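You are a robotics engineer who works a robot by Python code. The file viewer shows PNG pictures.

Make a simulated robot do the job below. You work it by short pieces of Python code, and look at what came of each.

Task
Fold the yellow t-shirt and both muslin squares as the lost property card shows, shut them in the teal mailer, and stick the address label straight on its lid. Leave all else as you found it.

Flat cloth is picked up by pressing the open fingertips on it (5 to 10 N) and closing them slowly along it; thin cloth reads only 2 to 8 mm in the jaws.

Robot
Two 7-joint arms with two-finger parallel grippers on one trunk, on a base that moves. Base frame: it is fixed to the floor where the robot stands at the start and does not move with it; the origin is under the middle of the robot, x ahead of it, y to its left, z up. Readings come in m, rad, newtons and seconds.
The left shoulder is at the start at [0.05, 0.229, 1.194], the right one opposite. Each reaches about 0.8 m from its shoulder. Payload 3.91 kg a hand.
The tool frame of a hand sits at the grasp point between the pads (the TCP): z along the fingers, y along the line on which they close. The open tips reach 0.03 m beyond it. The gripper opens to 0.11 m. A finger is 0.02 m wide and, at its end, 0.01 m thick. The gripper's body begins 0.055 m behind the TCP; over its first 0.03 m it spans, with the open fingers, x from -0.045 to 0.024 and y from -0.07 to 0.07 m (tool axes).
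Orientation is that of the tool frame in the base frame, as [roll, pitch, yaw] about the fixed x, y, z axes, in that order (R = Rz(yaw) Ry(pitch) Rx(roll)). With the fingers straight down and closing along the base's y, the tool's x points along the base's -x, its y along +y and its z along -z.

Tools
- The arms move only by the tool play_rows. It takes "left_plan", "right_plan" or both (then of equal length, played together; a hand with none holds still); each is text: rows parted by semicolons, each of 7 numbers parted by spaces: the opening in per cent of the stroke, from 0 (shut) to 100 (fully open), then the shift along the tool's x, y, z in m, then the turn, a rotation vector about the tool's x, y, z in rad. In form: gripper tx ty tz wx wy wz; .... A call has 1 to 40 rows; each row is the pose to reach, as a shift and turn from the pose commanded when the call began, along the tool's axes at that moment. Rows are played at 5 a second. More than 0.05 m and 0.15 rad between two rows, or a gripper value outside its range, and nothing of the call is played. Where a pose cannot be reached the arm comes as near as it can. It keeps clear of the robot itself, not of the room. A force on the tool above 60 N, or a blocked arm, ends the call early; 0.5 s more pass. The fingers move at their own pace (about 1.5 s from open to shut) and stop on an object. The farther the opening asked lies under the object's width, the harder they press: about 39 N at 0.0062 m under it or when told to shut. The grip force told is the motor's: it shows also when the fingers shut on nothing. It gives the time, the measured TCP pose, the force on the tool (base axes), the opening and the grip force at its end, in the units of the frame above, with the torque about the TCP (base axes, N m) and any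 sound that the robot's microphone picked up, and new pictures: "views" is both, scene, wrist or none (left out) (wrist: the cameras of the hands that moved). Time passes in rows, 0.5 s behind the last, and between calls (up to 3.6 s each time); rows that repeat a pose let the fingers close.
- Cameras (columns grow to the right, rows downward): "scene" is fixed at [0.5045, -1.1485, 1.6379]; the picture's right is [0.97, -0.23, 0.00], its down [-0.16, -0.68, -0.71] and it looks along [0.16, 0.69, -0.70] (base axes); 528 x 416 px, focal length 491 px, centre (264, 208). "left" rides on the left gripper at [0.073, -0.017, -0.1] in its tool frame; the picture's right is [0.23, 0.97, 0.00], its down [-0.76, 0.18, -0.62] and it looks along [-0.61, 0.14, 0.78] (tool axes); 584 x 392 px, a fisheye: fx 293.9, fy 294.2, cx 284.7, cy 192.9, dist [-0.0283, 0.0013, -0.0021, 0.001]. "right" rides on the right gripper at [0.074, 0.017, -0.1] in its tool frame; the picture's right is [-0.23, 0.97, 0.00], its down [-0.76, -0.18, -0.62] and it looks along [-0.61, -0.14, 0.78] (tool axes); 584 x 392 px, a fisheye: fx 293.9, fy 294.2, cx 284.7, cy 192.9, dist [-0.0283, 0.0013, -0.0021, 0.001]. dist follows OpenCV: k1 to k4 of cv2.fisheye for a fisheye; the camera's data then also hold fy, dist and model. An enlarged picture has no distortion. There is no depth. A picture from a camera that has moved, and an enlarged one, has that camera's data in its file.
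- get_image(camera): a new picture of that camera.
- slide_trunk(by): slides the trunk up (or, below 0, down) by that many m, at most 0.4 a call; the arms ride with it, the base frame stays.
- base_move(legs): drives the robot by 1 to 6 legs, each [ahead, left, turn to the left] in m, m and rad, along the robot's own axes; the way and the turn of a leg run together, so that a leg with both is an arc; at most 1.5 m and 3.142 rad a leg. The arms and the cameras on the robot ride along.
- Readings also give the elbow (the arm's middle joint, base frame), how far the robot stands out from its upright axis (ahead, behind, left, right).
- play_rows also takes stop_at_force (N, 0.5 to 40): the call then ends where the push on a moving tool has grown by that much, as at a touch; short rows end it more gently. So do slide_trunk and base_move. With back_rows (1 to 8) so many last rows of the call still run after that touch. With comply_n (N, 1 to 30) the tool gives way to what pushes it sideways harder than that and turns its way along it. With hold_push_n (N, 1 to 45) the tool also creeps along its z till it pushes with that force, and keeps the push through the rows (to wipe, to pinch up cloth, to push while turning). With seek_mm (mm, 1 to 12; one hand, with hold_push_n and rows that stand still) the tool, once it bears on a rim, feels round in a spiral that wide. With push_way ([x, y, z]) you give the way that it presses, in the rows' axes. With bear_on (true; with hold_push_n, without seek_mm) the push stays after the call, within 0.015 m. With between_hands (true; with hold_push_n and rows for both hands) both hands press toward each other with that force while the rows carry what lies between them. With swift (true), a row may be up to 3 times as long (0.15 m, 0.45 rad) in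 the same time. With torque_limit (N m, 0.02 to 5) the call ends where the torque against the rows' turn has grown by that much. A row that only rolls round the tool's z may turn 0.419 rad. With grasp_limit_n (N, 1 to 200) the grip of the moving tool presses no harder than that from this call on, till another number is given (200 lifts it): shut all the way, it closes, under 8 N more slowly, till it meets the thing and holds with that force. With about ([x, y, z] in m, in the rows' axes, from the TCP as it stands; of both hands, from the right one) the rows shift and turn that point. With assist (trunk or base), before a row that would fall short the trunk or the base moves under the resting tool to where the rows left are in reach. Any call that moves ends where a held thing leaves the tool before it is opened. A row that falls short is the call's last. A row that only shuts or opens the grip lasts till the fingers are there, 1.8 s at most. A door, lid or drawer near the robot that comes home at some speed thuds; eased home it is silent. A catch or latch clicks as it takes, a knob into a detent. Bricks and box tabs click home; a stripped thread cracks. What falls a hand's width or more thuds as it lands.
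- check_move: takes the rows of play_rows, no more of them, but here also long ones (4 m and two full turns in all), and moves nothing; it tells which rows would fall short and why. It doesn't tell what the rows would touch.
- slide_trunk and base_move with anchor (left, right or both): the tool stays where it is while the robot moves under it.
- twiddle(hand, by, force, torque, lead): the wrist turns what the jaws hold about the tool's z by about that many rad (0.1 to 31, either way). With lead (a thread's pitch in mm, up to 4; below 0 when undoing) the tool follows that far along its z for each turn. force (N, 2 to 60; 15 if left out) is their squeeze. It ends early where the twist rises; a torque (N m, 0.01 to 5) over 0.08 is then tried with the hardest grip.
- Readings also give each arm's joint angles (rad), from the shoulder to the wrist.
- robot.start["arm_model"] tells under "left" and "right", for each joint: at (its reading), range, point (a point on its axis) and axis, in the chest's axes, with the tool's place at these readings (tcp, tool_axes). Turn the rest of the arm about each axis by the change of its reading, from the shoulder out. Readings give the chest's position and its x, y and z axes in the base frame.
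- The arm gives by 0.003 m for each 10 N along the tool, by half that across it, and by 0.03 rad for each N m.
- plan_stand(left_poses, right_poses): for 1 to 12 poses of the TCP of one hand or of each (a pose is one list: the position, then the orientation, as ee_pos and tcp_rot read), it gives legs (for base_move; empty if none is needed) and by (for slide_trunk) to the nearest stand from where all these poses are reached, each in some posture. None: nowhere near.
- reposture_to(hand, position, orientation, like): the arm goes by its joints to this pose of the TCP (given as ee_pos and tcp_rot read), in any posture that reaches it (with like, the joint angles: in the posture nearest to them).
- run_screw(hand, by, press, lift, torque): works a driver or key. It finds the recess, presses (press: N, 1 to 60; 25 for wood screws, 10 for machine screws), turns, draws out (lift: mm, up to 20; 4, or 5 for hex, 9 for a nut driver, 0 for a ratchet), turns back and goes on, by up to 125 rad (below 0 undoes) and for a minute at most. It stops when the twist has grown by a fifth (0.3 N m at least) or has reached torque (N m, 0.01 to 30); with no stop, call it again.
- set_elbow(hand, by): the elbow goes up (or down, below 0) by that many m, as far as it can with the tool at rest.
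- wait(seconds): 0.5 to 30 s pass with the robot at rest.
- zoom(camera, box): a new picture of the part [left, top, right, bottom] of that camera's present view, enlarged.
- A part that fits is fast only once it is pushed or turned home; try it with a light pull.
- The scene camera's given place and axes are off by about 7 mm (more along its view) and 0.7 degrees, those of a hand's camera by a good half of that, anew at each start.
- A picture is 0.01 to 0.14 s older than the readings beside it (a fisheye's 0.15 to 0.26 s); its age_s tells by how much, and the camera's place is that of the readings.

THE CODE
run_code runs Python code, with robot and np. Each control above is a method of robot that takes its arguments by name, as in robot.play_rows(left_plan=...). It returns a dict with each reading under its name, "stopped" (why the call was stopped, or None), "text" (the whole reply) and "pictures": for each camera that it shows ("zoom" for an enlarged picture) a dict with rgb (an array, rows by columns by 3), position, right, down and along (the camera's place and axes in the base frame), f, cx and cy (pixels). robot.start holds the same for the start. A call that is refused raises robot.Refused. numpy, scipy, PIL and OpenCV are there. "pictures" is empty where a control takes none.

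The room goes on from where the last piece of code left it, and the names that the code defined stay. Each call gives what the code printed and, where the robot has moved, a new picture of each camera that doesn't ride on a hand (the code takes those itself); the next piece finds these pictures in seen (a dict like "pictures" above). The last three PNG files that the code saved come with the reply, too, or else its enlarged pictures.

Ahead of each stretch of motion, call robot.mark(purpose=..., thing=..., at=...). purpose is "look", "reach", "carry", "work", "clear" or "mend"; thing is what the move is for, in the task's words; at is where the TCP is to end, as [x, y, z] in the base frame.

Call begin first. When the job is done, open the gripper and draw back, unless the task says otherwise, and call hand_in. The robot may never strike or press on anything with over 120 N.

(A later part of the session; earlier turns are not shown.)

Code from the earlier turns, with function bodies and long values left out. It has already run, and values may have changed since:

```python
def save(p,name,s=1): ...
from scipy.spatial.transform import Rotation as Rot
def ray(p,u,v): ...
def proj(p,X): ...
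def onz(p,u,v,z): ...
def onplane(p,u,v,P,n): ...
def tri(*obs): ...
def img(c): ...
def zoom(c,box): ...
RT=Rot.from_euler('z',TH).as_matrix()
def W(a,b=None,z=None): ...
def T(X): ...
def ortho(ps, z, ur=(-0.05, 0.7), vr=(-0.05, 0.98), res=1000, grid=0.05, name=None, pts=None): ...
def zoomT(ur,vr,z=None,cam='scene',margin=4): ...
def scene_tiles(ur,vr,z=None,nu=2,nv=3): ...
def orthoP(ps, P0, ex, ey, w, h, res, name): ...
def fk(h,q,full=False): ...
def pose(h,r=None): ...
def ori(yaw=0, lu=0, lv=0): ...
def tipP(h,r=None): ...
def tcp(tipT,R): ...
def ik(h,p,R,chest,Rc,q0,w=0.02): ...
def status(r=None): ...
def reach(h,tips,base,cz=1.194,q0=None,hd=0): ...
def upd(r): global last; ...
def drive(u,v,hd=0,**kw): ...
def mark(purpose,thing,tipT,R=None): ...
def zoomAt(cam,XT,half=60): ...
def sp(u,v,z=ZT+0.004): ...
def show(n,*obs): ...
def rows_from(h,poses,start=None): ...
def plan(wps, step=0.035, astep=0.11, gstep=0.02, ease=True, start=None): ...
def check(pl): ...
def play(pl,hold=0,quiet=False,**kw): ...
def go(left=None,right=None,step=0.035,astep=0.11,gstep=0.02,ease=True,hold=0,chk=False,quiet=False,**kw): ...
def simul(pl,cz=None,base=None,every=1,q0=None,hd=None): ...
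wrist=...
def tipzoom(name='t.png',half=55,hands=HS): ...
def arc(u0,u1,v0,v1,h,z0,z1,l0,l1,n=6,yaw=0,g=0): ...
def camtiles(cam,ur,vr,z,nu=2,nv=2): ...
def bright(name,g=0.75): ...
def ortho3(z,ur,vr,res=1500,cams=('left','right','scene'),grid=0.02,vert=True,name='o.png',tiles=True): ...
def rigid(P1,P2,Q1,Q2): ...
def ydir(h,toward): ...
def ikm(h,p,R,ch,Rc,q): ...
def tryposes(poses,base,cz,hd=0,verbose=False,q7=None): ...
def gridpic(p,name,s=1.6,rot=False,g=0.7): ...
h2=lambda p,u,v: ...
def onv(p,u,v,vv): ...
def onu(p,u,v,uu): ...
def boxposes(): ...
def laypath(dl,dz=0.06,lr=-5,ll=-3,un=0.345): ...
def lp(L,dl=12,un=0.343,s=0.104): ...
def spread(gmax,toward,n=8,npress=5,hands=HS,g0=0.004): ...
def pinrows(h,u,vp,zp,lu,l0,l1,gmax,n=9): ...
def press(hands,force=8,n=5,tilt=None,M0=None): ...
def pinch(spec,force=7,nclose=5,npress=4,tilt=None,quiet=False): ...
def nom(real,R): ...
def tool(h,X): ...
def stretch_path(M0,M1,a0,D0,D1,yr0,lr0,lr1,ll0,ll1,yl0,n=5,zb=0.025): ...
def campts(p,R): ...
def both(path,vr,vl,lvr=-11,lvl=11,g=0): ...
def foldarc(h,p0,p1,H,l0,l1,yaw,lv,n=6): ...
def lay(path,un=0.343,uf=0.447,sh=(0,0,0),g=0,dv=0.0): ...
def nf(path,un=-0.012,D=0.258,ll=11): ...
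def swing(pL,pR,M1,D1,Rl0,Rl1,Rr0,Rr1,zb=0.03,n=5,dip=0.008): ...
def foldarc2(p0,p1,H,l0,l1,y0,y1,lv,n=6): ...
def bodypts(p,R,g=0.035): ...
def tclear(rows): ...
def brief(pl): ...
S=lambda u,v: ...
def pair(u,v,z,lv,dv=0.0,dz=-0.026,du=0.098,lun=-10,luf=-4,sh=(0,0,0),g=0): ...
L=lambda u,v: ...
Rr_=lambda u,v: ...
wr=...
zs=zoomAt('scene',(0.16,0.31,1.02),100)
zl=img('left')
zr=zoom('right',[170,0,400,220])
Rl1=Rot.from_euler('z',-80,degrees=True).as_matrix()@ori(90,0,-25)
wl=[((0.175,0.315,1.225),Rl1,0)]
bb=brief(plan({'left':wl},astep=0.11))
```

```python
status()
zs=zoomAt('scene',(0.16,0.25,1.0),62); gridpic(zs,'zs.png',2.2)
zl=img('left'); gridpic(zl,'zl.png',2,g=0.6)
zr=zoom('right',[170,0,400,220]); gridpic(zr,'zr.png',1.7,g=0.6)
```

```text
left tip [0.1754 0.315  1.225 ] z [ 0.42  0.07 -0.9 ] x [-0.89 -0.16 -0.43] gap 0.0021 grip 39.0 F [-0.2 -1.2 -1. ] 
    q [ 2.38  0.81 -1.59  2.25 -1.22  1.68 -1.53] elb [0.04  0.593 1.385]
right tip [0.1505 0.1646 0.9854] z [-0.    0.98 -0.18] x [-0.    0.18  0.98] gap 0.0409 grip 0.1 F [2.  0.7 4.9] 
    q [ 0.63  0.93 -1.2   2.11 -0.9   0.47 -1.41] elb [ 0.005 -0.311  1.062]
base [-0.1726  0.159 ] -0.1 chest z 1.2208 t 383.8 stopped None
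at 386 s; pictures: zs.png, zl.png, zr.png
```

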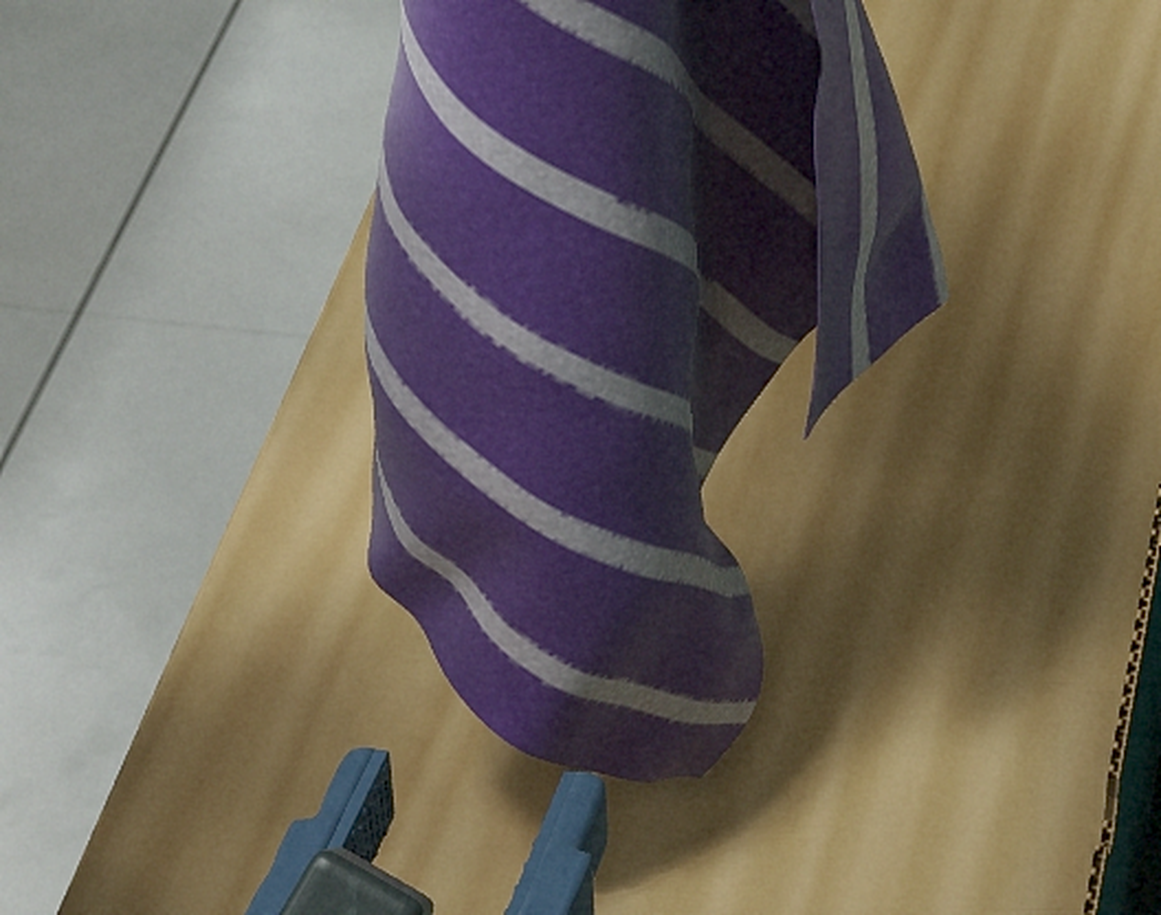

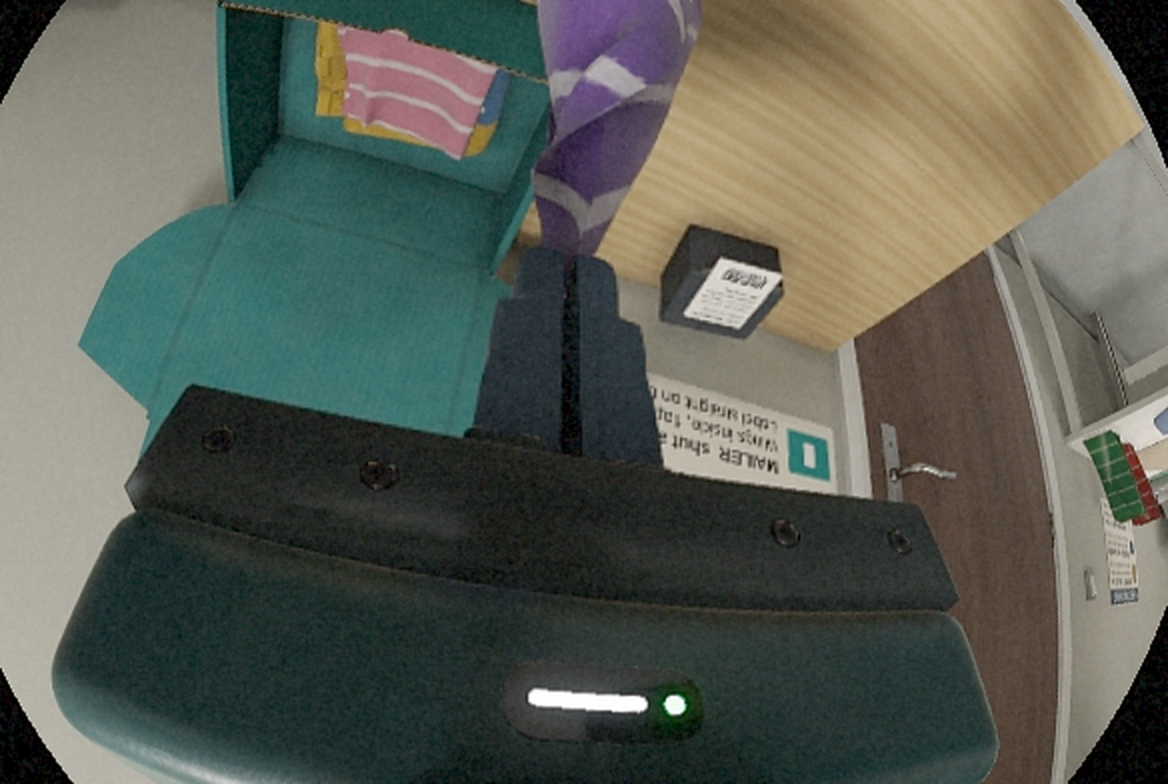

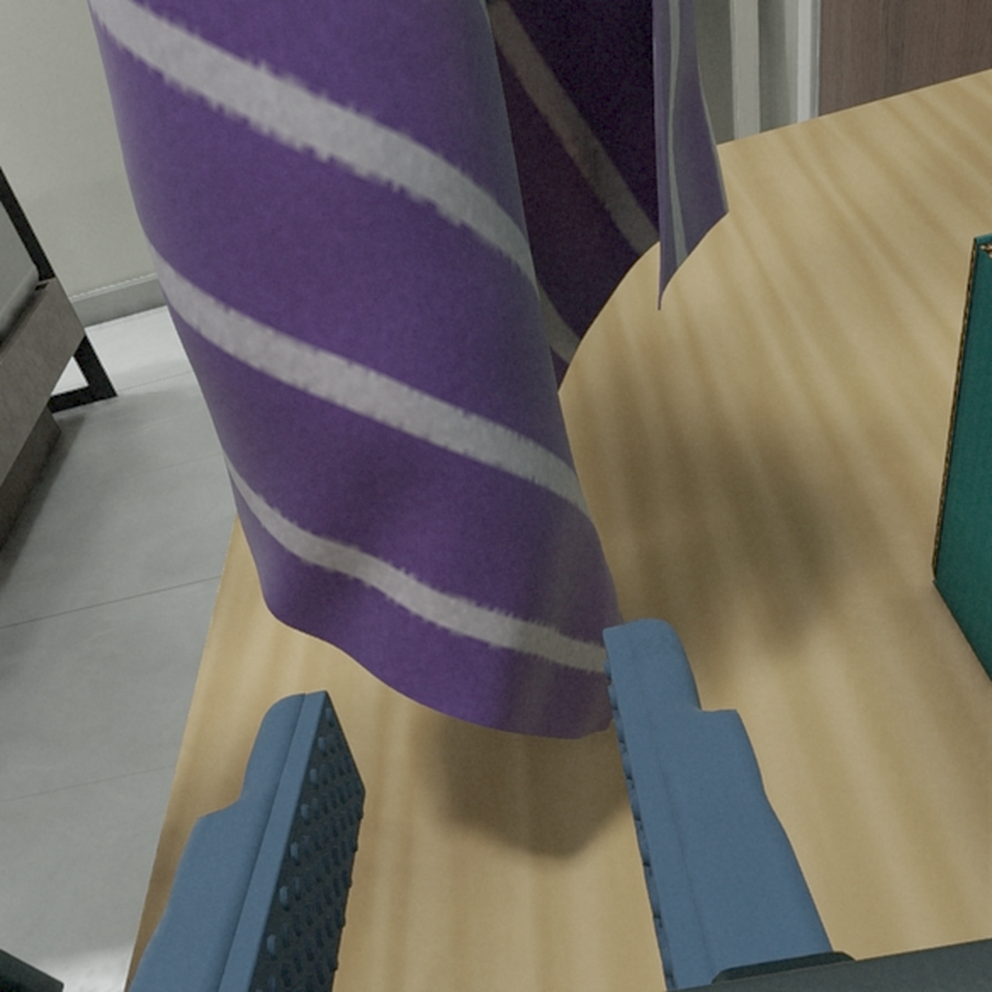

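```python
import inspect
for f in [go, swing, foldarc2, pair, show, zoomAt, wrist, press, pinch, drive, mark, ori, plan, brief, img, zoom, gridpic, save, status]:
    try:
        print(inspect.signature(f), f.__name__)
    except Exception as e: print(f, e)
status()
ps=img('scene'); pr=img('right'); pl=img('left')
save(ps['rgb'],'a.png',2) if False else None
```

```text
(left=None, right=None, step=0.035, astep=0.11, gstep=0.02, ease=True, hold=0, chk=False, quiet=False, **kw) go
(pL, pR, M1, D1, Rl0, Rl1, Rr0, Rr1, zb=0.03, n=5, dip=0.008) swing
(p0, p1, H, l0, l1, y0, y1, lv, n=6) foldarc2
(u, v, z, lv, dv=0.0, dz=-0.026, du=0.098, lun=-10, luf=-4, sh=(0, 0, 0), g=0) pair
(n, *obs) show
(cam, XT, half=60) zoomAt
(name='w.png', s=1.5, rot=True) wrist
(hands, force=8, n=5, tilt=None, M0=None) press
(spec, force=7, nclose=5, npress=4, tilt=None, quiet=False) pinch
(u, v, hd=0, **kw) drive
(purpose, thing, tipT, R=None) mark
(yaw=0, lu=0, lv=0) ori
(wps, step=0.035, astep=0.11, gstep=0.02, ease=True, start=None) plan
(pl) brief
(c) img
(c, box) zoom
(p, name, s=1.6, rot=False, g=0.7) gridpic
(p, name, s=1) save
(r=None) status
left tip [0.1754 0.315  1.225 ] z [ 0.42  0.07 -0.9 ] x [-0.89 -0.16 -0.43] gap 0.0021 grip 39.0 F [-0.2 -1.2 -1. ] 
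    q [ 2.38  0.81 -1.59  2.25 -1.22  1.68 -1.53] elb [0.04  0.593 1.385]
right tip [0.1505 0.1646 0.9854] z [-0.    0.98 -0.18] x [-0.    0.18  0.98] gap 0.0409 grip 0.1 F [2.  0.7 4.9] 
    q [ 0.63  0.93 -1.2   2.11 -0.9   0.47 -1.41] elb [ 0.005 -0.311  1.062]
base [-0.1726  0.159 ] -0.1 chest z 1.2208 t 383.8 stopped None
at 386 s; pictures: none, as the robot has not moved
```

```python
save(ps,'a.png',2); save(pr,'b.png',1.7); save(pl,'c.png',1.7)
```

```text
at 386 s; pictures: a.png, b.png, c.png
```

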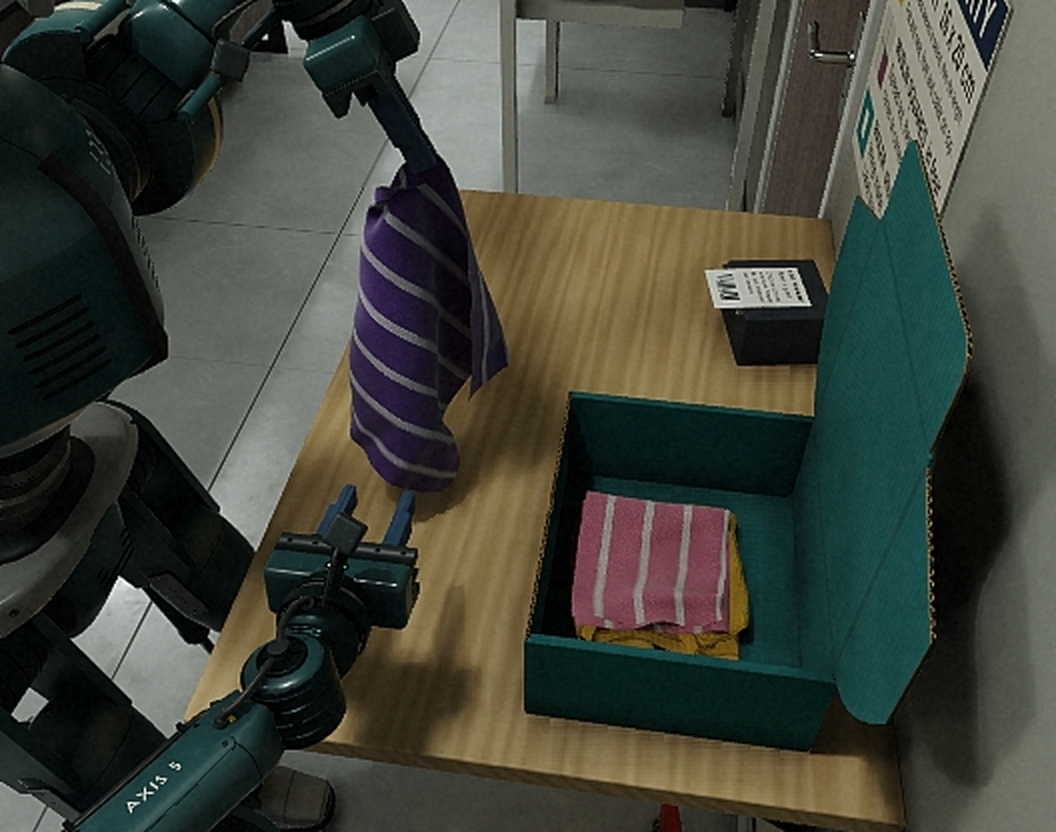

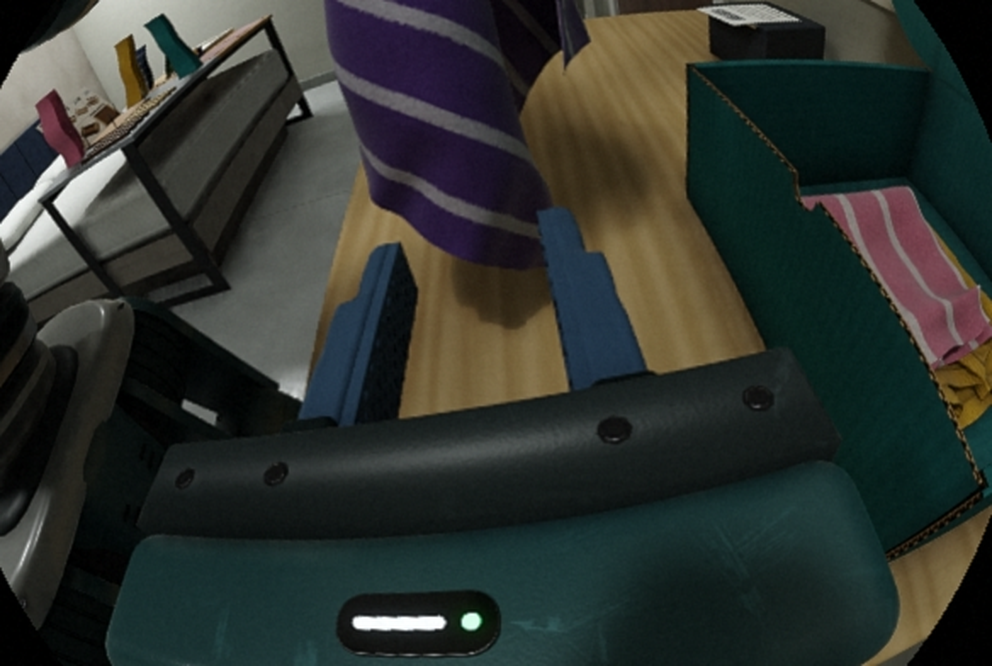

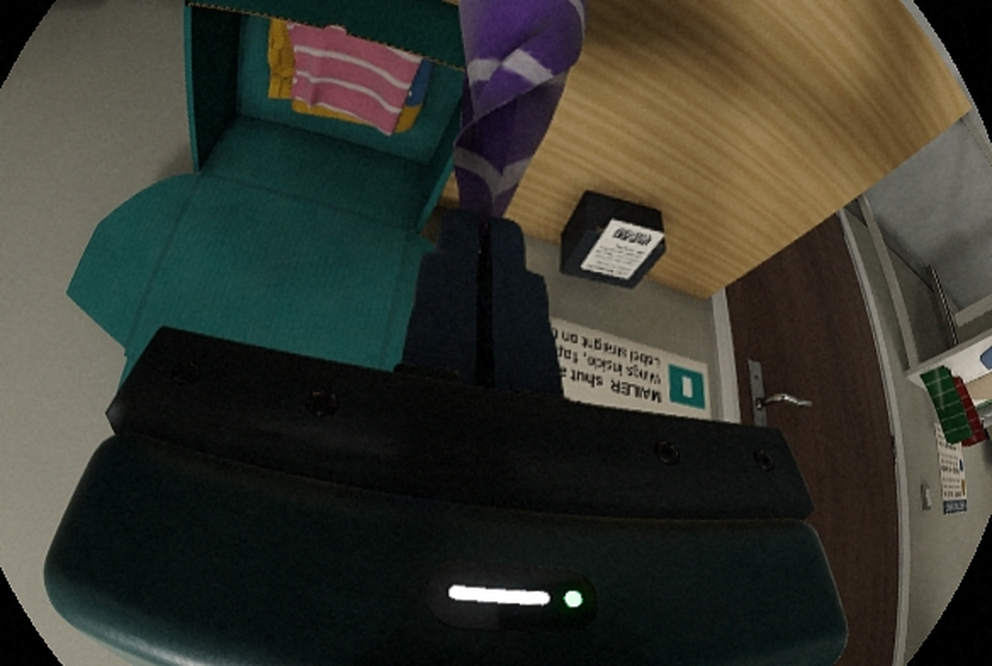

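```python
zs=zoom('scene',[160,70,280,260]); zr=zoom('right',[250,0,400,130]); zl=zoom('left',[220,0,400,160])
print(zs['rgb'].shape,zr['rgb'].shape,zl['rgb'].shape)
gridpic(zs,'a.png',2.2,g=0.6); gridpic(zr,'b.png',1.7,g=0.6); gridpic(zl,'c.png',1.7,g=0.6)
```

```text
(416, 528, 3) (584, 584, 3) (584, 584, 3)
at 386 s; pictures: a.png, b.png, c.png
```

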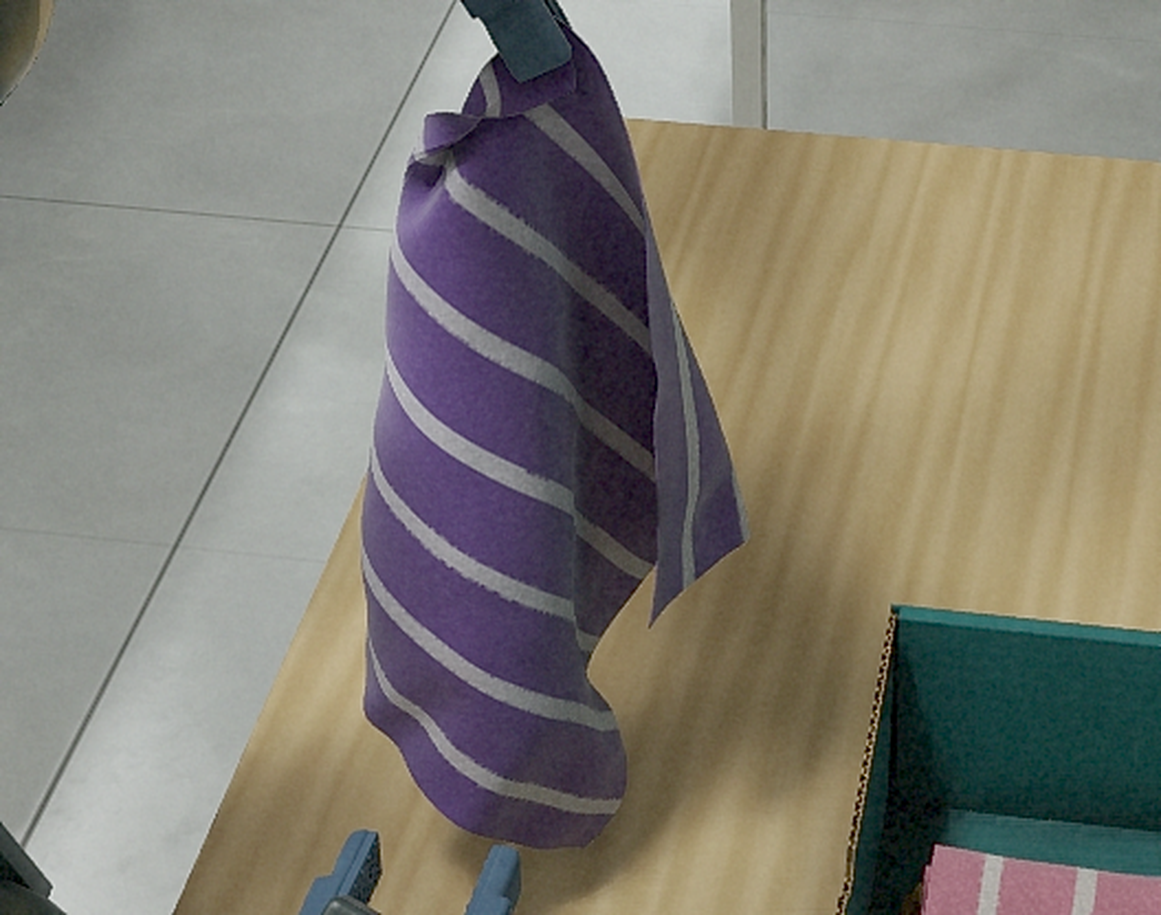

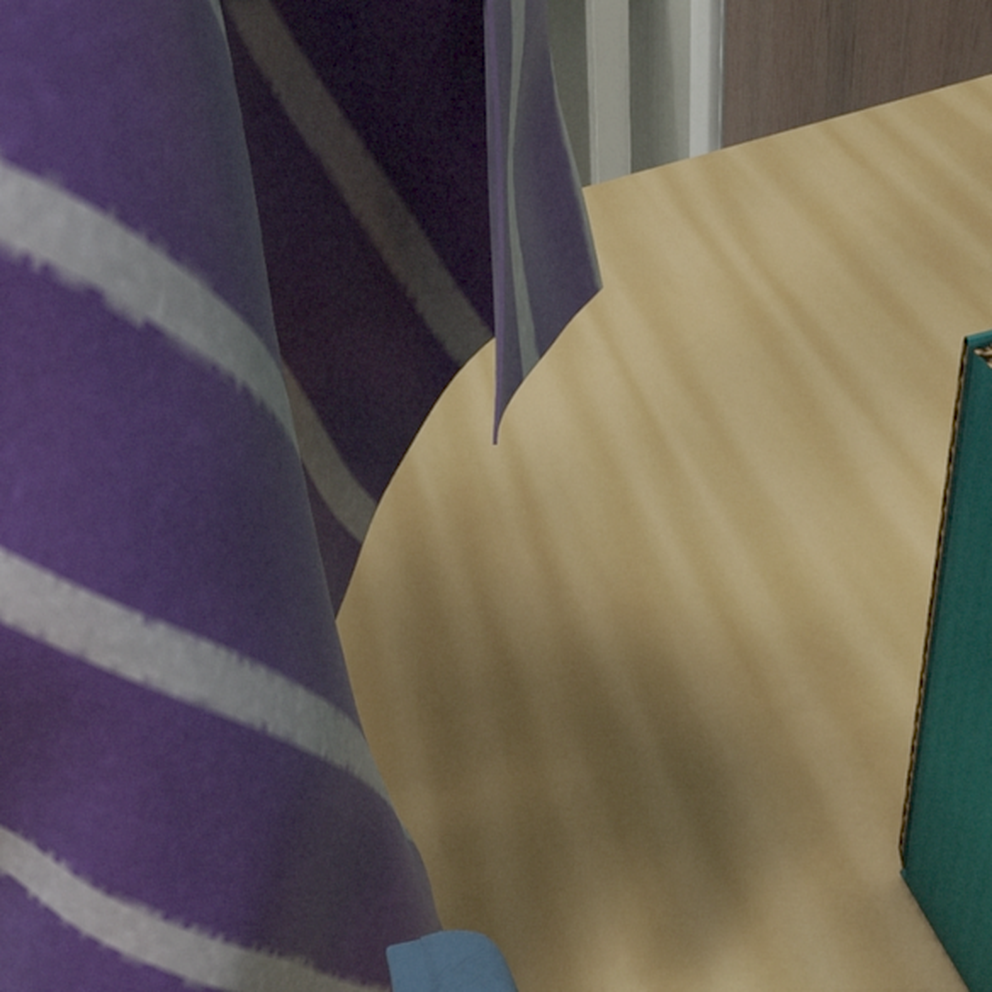

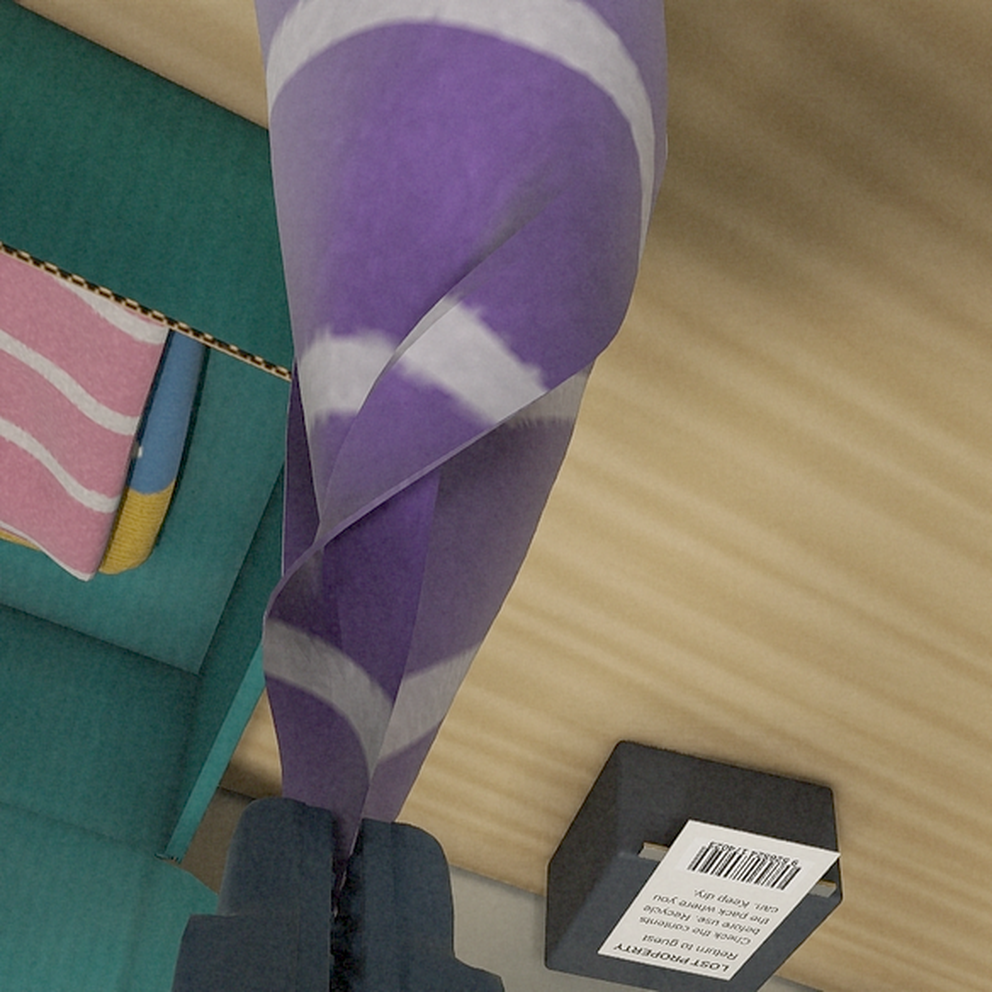

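```python
show('corner',(zs,650/2.2,628/2.2),(zr,495/1.7,444/1.7))
show('fold',(zs,748/2.2,540/2.2),(zr,602/1.7,290/1.7))
show('stripe end',(zs,688/2.2,585/2.2),(zr,530/1.7,372/1.7))
# edge further up: intersect scene ray with plane from right cam
for (a,b) in [(655,450),(650,330),(645,240)]:
    o,d=ray(zs,a/2.2,b/2.2)
    o2,d1=ray(zr,495/1.7,444/1.7); _,d2=ray(zr,484/1.7,0); nn=np.cross(d1,d2)
    t=((o2-o)@nn)/(d@nn); print(T(o+t*d))
print('tipR',tipP('right'))
p,R=pose('right')
for s in (-1,1):
    X=p+0.039*R[:,2]+s*0.0205*R[:,1]+0.008*R[:,0]
    print(T(X),proj(zs,X)*2.2,proj(zr,X)*1.7, proj(pr,X)*1.7)
p,R=pose('left'); X=p+0.039*R[:,2]; print('L',T(X),proj(zs,X)*2.2)
```

```text
corner [0.2036 0.2875 0.9855] [0.0068, 0.0068]
fold [0.2326 0.3521 0.9804] [0.0076, 0.0076]
stripe end [0.2137 0.3171 0.9833] [0.0069, 0.0069]
[0.2065 0.3242 1.0423]
[0.2091 0.3147 1.108 ]
[0.2107 0.3068 1.1535]
tipR [0.1505 0.1646 0.9854]
[0.13   0.1749 0.9916] [382.0341 793.8726] [  -2.8209 1011.5424] [413.8576 232.2103]
[0.171  0.1749 0.9917] [490.7992 805.3901] [401.0243 924.7041] [542.2677 205.2905]
L [0.1792 0.3157 1.2168] [550.8931  62.101 ]
at 386 s; pictures: none, as the robot has not moved
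```

```python
for off in (20,30,40):
    show('corner',(zs,653/2.2,(628-off)/2.2),(zr,495/1.7,444/1.7))
    show('fold',(zs,751/2.2,(540-off)/2.2),(zr,602/1.7,290/1.7))
    show('stripe end',(zs,691/2.2,(585-off)/2.2),(zr,530/1.7,372/1.7))
print(T(zr['position']), T(zs['position']))
o,d=ray(zr,495/1.7,444/1.7)
for t in np.arange(0.2,0.34,0.02):
    X=o+t*d; print(T(X), proj(zs,X)*2.2, np.linalg.norm(T(X)-np.array([0.179,0.3157,1.225])).round(3))
```

```text
corner [0.2035 0.3021 0.9811] [0.0047, 0.0047]
fold [0.2333 0.3666 0.9771] [0.0053, 0.0053]
stripe end [0.214  0.3318 0.9794] [0.0047, 0.0047]
corner [0.2033 0.3088 0.9793] [0.0034, 0.0034]
fold [0.2333 0.3732 0.9758] [0.0039, 0.0039]
stripe end [0.2138 0.3385 0.9779] [0.0034, 0.0034]
corner [0.203  0.3155 0.9775] [0.002, 0.002]
fold [0.2334 0.3799 0.9746] [0.0025, 0.0025]
stripe end [0.2136 0.3452 0.9763] [0.002, 0.002]
[0.168  0.0492 1.081 ] [ 0.3631 -0.3846  1.6379]
[0.1911 0.2346 1.0098] [575.2033 662.545 ] 0.23
[0.1935 0.2532 1.0027] [592.2392 642.8749] 0.231
[0.1958 0.2717 0.9956] [608.6223 623.9587] 0.234
[0.1981 0.2903 0.9885] [624.3892 605.7538] 0.239
[0.2004 0.3088 0.9814] [639.5742 588.2209] 0.245
[0.2027 0.3274 0.9742] [654.2089 571.3234] 0.252
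[0.205  0.3459 0.9671] [668.3226 555.0274] 0.261
[0.2074 0.3644 0.96  ] [681.9428 539.3013] 0.271
at 386 s; pictures: none, as the robot has not moved
```

```python
np.set_printoptions(precision=4,suppress=True)
out=[]
for k,v in list(globals().items()):
    if k.startswith('_'): continue
    if isinstance(v,np.ndarray) and v.shape==(3,): out.append((k,v))
    elif isinstance(v,(tuple,list)) and len(v)==3 and all(isinstance(x,(int,float)) for x in v): out.append((k,v))
for k,v in out: print(k,v)
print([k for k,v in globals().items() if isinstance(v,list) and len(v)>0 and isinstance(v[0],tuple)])
```

```text
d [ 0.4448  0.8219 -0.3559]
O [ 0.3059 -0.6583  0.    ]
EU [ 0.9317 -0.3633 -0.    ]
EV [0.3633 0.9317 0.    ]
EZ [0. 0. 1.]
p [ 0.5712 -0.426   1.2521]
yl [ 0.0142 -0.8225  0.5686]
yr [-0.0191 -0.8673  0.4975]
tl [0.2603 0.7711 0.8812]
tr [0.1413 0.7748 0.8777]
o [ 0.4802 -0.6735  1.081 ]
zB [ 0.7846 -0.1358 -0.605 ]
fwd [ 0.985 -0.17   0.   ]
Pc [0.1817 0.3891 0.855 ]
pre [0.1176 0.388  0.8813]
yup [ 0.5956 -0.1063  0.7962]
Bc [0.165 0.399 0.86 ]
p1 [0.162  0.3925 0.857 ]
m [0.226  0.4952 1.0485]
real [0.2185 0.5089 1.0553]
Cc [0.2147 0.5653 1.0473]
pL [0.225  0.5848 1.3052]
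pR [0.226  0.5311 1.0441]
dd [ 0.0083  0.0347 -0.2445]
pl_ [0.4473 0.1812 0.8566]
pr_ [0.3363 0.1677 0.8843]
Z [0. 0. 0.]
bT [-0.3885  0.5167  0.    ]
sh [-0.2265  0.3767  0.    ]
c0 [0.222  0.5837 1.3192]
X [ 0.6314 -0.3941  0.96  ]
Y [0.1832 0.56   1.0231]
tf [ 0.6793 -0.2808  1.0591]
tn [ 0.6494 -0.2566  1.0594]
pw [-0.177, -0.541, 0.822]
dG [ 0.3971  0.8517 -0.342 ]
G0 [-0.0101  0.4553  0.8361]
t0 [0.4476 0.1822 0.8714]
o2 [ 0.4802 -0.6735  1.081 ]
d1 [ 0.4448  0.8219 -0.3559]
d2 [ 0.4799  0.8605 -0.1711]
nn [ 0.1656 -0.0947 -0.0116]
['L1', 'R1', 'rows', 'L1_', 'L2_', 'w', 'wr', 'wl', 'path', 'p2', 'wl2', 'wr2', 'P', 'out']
at 386 s; pictures: none, as the robot has not moved
```

```python
show('cone bottom',(zs,560/2.2,812/2.2),(pr,515/1.7,268/1.7))
show('cone left',(zs,370/2.2,680/2.2),(pr,372/1.7,203/1.7))
def Rz(a): return Rot.from_euler('z',a,degrees=True).as_matrix()
Rg=Rz(-5)@ori(-90,0,-86)
wr=[((0.188,0.205,0.989),None,0.036),((0.203,0.262,0.992),Rg,0.032)]
wr[0]=(wr[0][0],Rz(-3)@ori(-90,0,-83),0.036)
print(brief(plan({'right':wr+[((0.208,0.322,0.992),Rg,0.032)]})))
```

```text
cone bottom [0.1509 0.3182 0.8338] [0.0063, 0.0063]
cone left [0.0888 0.2726 0.948 ] [0.0039, 0.0039]
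(7, 'every row is in reach')
at 386 s; pictures: scene
```

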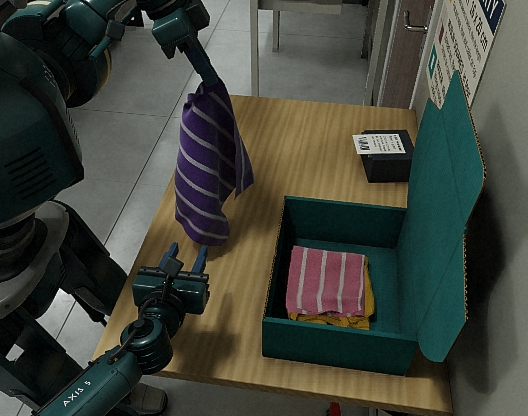

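```python
zr0=zr; zs0=zs
mark('reach','purple muslin square',(0.208,0.322,0.992),Rg)
go(right=wr,step=0.03)
```

```text
right joints allow a turn about the tool's z of: [6.283, -1.92]
left tip [0.1754 0.3149 1.2251] z [ 0.42  0.07 -0.9 ] x [-0.89 -0.16 -0.43] gap 0.0021 grip 39.0 F [-0.2 -1.2 -0.9] 
    q [ 2.38  0.81 -1.59  2.25 -1.22  1.68 -1.53] elb [0.041 0.593 1.386]
right tip [0.2032 0.2616 0.9931] z [ 0.09  0.99 -0.06] x [0.   0.06 1.  ] gap 0.0311 grip 0.0 F [2.1 0.4 5.3] 
    q [ 0.7   0.58 -1.26  1.89 -0.98  0.3  -1.34] elb [ 0.057 -0.23   1.018]
base [-0.1726  0.159 ] -0.1 chest z 1.2208 t 388.3 stopped None
at 388 s; pictures: scene
```

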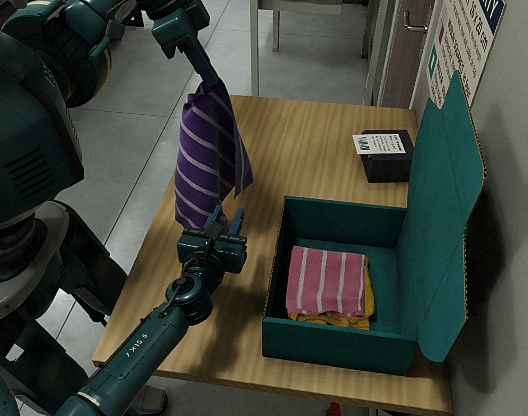

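```python
zs=zoom('scene',[195,150,275,230]); pr=img('right'); zr=zoom('right',[200,20,380,200])
gridpic(zs,'a.png',2.2,g=0.6); gridpic(zr,'b.png',1.7,g=0.6); gridpic(pr,'c.png',1.7,g=0.6)
```

```text
at 388 s; pictures: a.png, b.png, c.png
```

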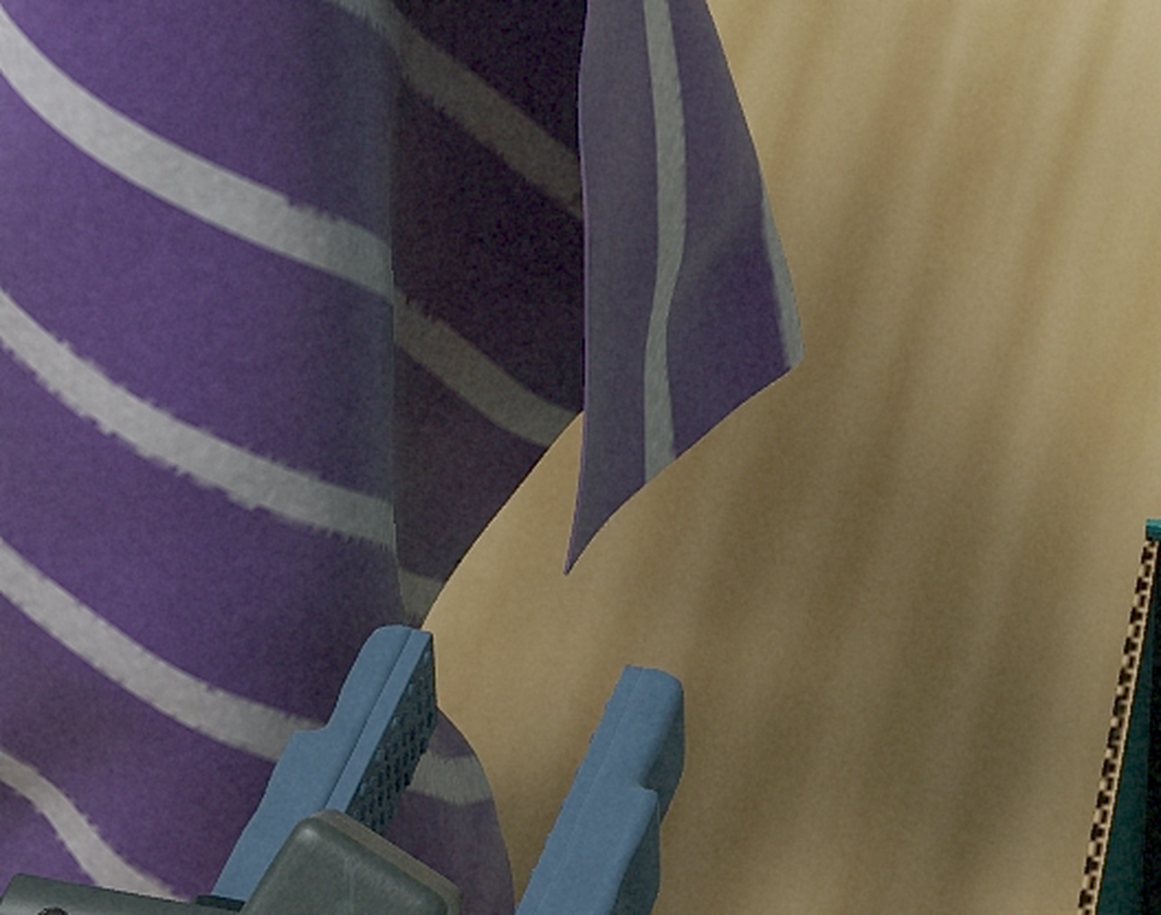

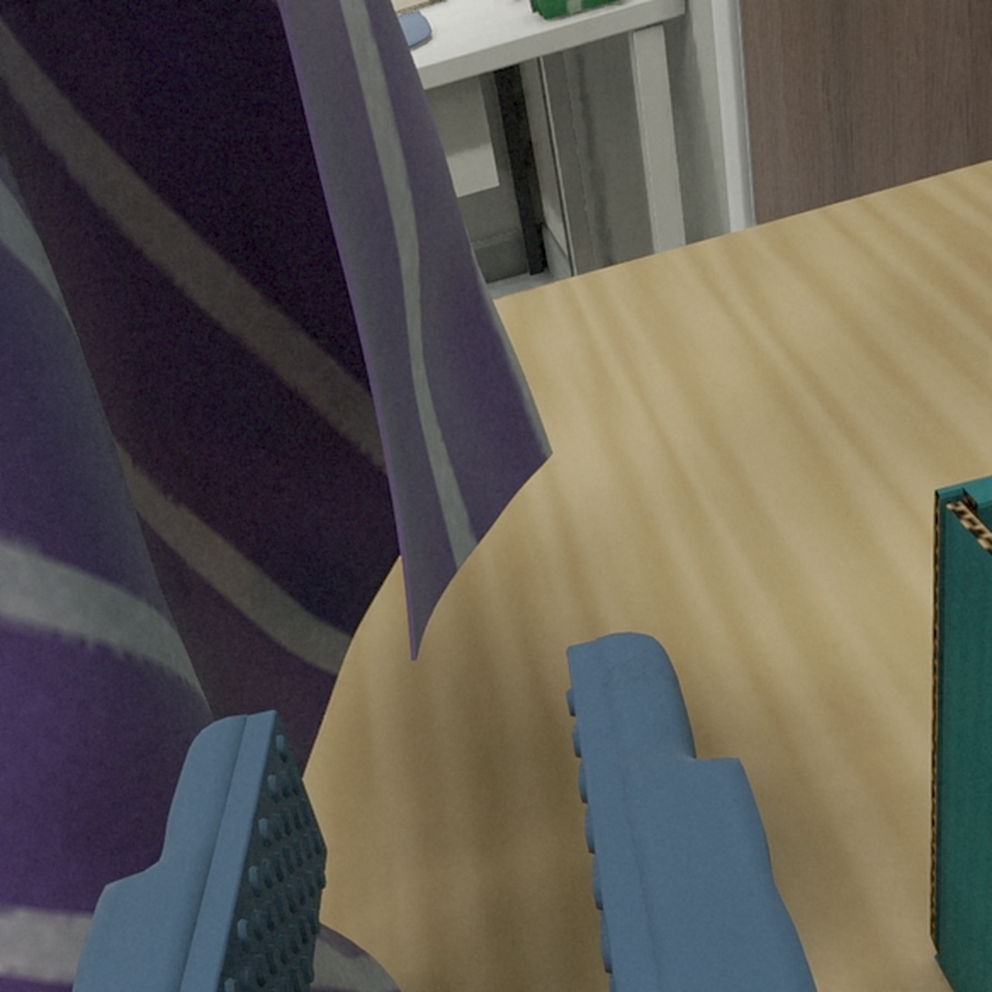

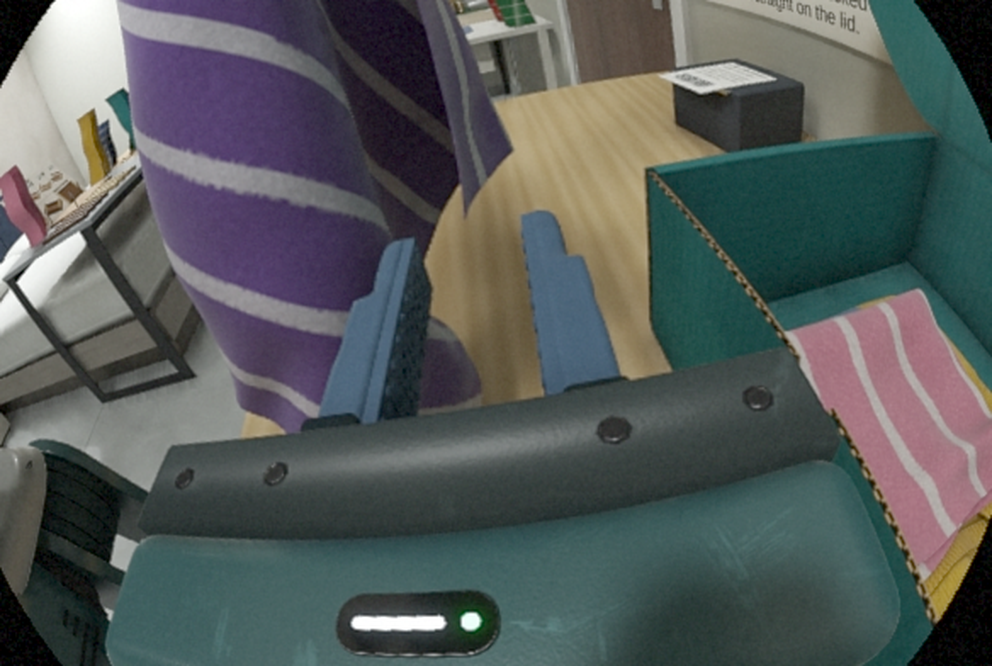

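```python
def tr(*o): return T(tri(*o)[0])
fa=tr((zs,430/2.2,632/2.2),(zr,275/1.7,711/1.7)); fb=tr((zs,627/2.2,666/2.2),(zr,568/1.7,648/1.7))
c=tr((zs,566/2.2,574/2.2),(zr,415/1.7,660/1.7)); st=tr((zs,660/2.2,470/2.2),(zr,466/1.7,555/1.7)); fo=tr((zs,800/2.2,365/2.2),(zr,551/1.7,453/1.7))
p,R=pose('right'); ref=T(p+0.039*R[:,2]+0.008*R[:,0])
print(fa,fb,ref,(fa+fb)/2-ref)
off=ref-(fa+fb)/2
print('corner',c+off,'stripe',st+off,'fold',fo+off)
show('right-only',(zr0,495/1.7,444/1.7),(zr,415/1.7,660/1.7))
show('right-only stripe',(zr0,530/1.7,372/1.7),(zr,466/1.7,555/1.7))
```

```text
[0.1947 0.2305 1.021 ] [0.2214 0.2464 1.0069] [0.204  0.271  1.0005] [ 0.0041 -0.0326  0.0134]
corner [0.2015 0.3062 0.9835] stripe [0.2105 0.3407 0.9775] fold [0.228  0.3784 0.9719]
right-only [0.199  0.2988 0.9854] [0.0002, 0.0002]
right-only stripe [0.2091 0.3287 0.9838] [0.0006, 0.0006]
at 388 s; pictures: none, as the robot has not moved
```

```python
go(right=[((0.2035,0.3145,0.9965),Rg,0.028)],step=0.025,quiet=True)
go(right=[((0.2035,0.3145,0.9965),Rg,0.0)],gstep=0.04,hold=1)
zs=zoom('scene',[195,130,275,210]); zr=zoom('right',[200,20,380,200])
gridpic(zs,'a.png',2.2,g=0.6); gridpic(zr,'b.png',1.7,g=0.6)
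```

```text
right joints allow a turn about the tool's z of: [6.283, -1.92]
left tip [0.1754 0.3149 1.2251] z [ 0.42  0.07 -0.9 ] x [-0.89 -0.16 -0.43] gap 0.0021 grip 38.9 F [-0.  -1.1 -0.9] 
    q [ 2.38  0.81 -1.59  2.25 -1.22  1.68 -1.53] elb [0.041 0.593 1.386]
right tip [0.2032 0.3142 0.9959] z [ 0.09  0.99 -0.08] x [0.01 0.07 1.  ] gap 0.0018 grip 38.8 F [2.2 0.6 5.2] 
    q [ 0.83  0.45 -1.42  1.82 -1.04  0.16 -1.21] elb [ 0.096 -0.192  1.03 ]
base [-0.1726  0.159 ] -0.1 chest z 1.2208 t 390.1 stopped None
at 390 s; pictures: scene, a.png, b.png
```

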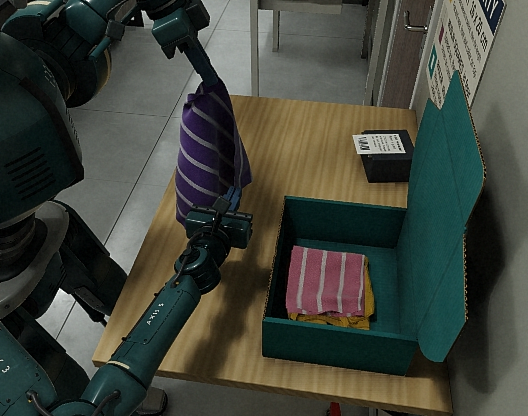

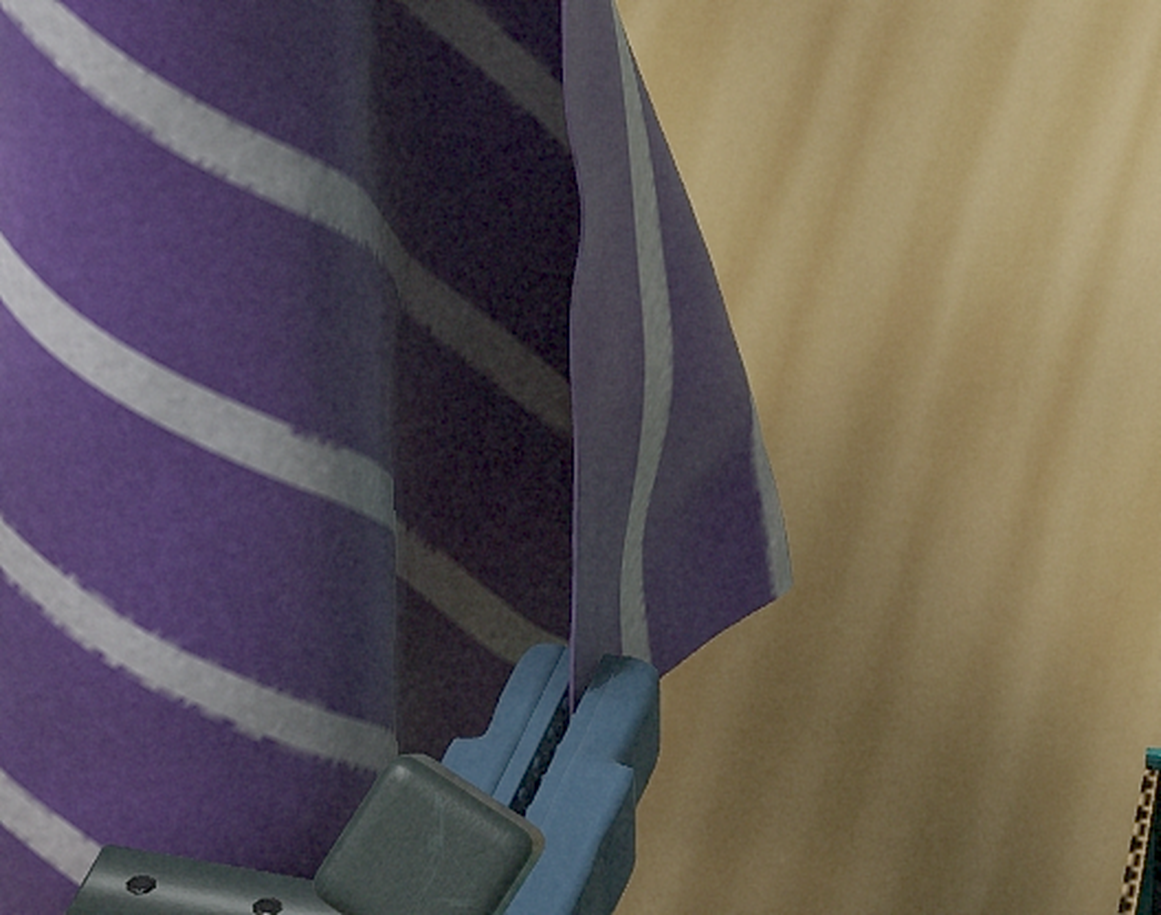

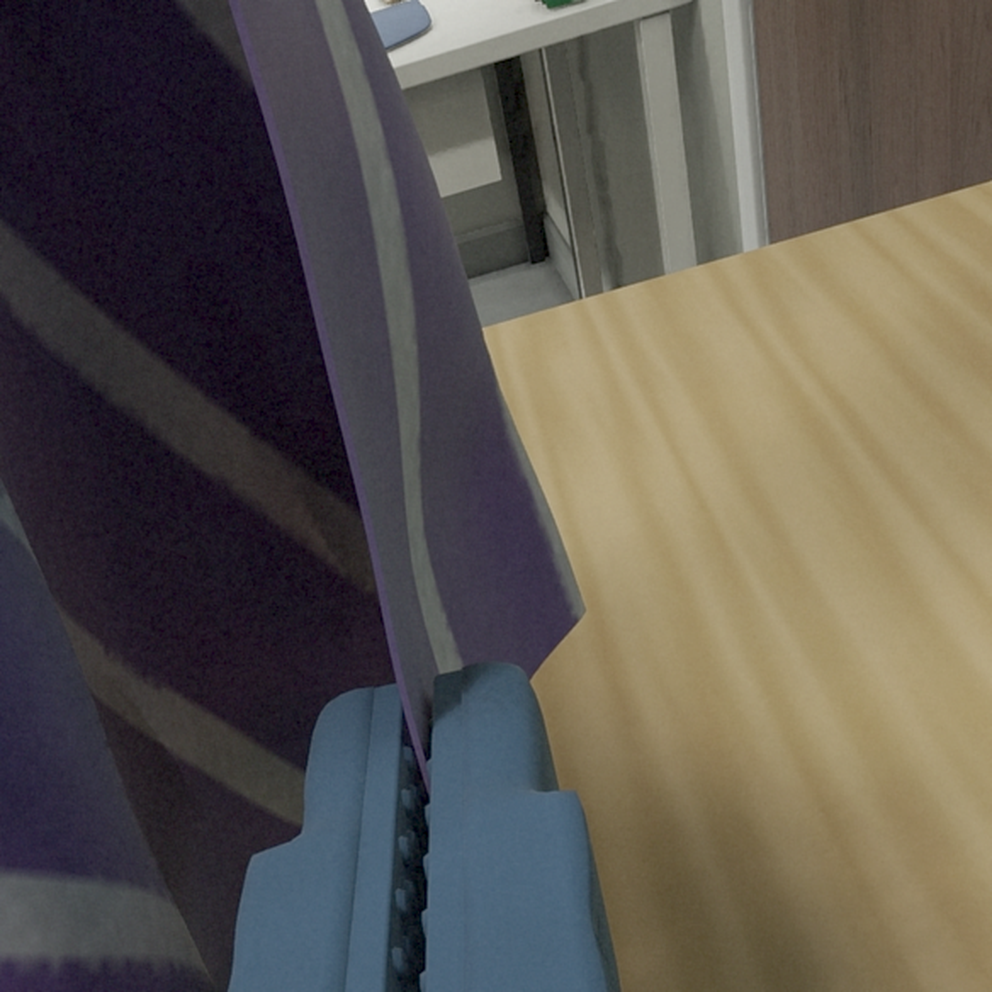

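```python
pL=tipP('left'); pR=tipP('right')
wl,wr=swing(pL,pR,(0.18,0.2205,1.14),0.232,pose('left')[1],ori(-35,0,20),pose('right')[1],ori(-90,0,-11),zb=0.03)
wl=[(p+[0,0,0.018*((i+1)/len(wl))**2],R,g) for i,(p,R,g) in enumerate(wl)]
for a,b in zip(wl,wr):
    eL=a[0]+RT.T@(0.009*a[1][:,2]-0.01*a[1][:,0]); eR=b[0]+RT.T@(-0.012*b[1][:,2])
    print(a[0],b[0],np.linalg.norm(eL-eR).round(3))
Rl=pose('left')[1]; Rr=pose('right')[1]
print('now',np.linalg.norm(pL+RT.T@(0.009*Rl[:,2]-0.01*Rl[:,0])-(pR+RT.T@(-0.012*Rr[:,2]))))
print(brief(plan({'left':wl,'right':wr})))
```

```text
[0.1745 0.331  1.2415] [0.2004 0.2605 1.0273] 0.222
[0.1747 0.3428 1.2434] [0.1965 0.211  1.0611] 0.22
[0.1758 0.3488 1.2284] [0.1916 0.1675 1.0915] 0.221
[0.1776 0.3473 1.198 ] [0.1861 0.1313 1.117 ] 0.224
[0.18   0.3365 1.158 ] [0.18   0.1045 1.14  ] 0.226
now 0.22526917622084294
(14, 'every row is in reach')
at 391 s; pictures: scene
```

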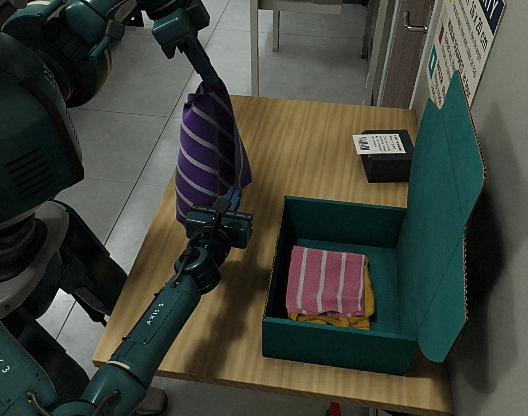

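```python
wl[-1]=(wl[-1][0]+[0,-0.002,0],wl[-1][1],0)
mark('work','purple muslin square',wr[-1][0],wr[-1][1])
go(left=wl,right=wr,step=0.03,astep=0.1)
```

```text
left joints allow a turn about the tool's z of: [0.349, -5.934]
right joints allow a turn about the tool's z of: [3.84, -2.793]
left tip [0.1794 0.3351 1.1571] z [-0.   -0.34 -0.94] x [-0.82  0.54 -0.2 ] gap 0.0021 grip 38.9 F [ 0.8 -0.5  0.1] 
    q [ 2.    1.12 -1.54  2.13 -1.02  1.51 -2.68] elb [0.021 0.654 1.284]
right tip [0.1796 0.1035 1.1397] z [-0.    0.19 -0.98] x [0.   0.98 0.19] gap 0.0018 grip 38.9 F [0.3 0.2 0.5] 
    q [ 2.57  0.43 -2.21  2.04 -0.67  1.   -0.48] elb [ 0.047 -0.19   1.457]
base [-0.1726  0.159 ] -0.1 chest z 1.2205 t 393.9 stopped None
at 394 s; pictures: scene
```

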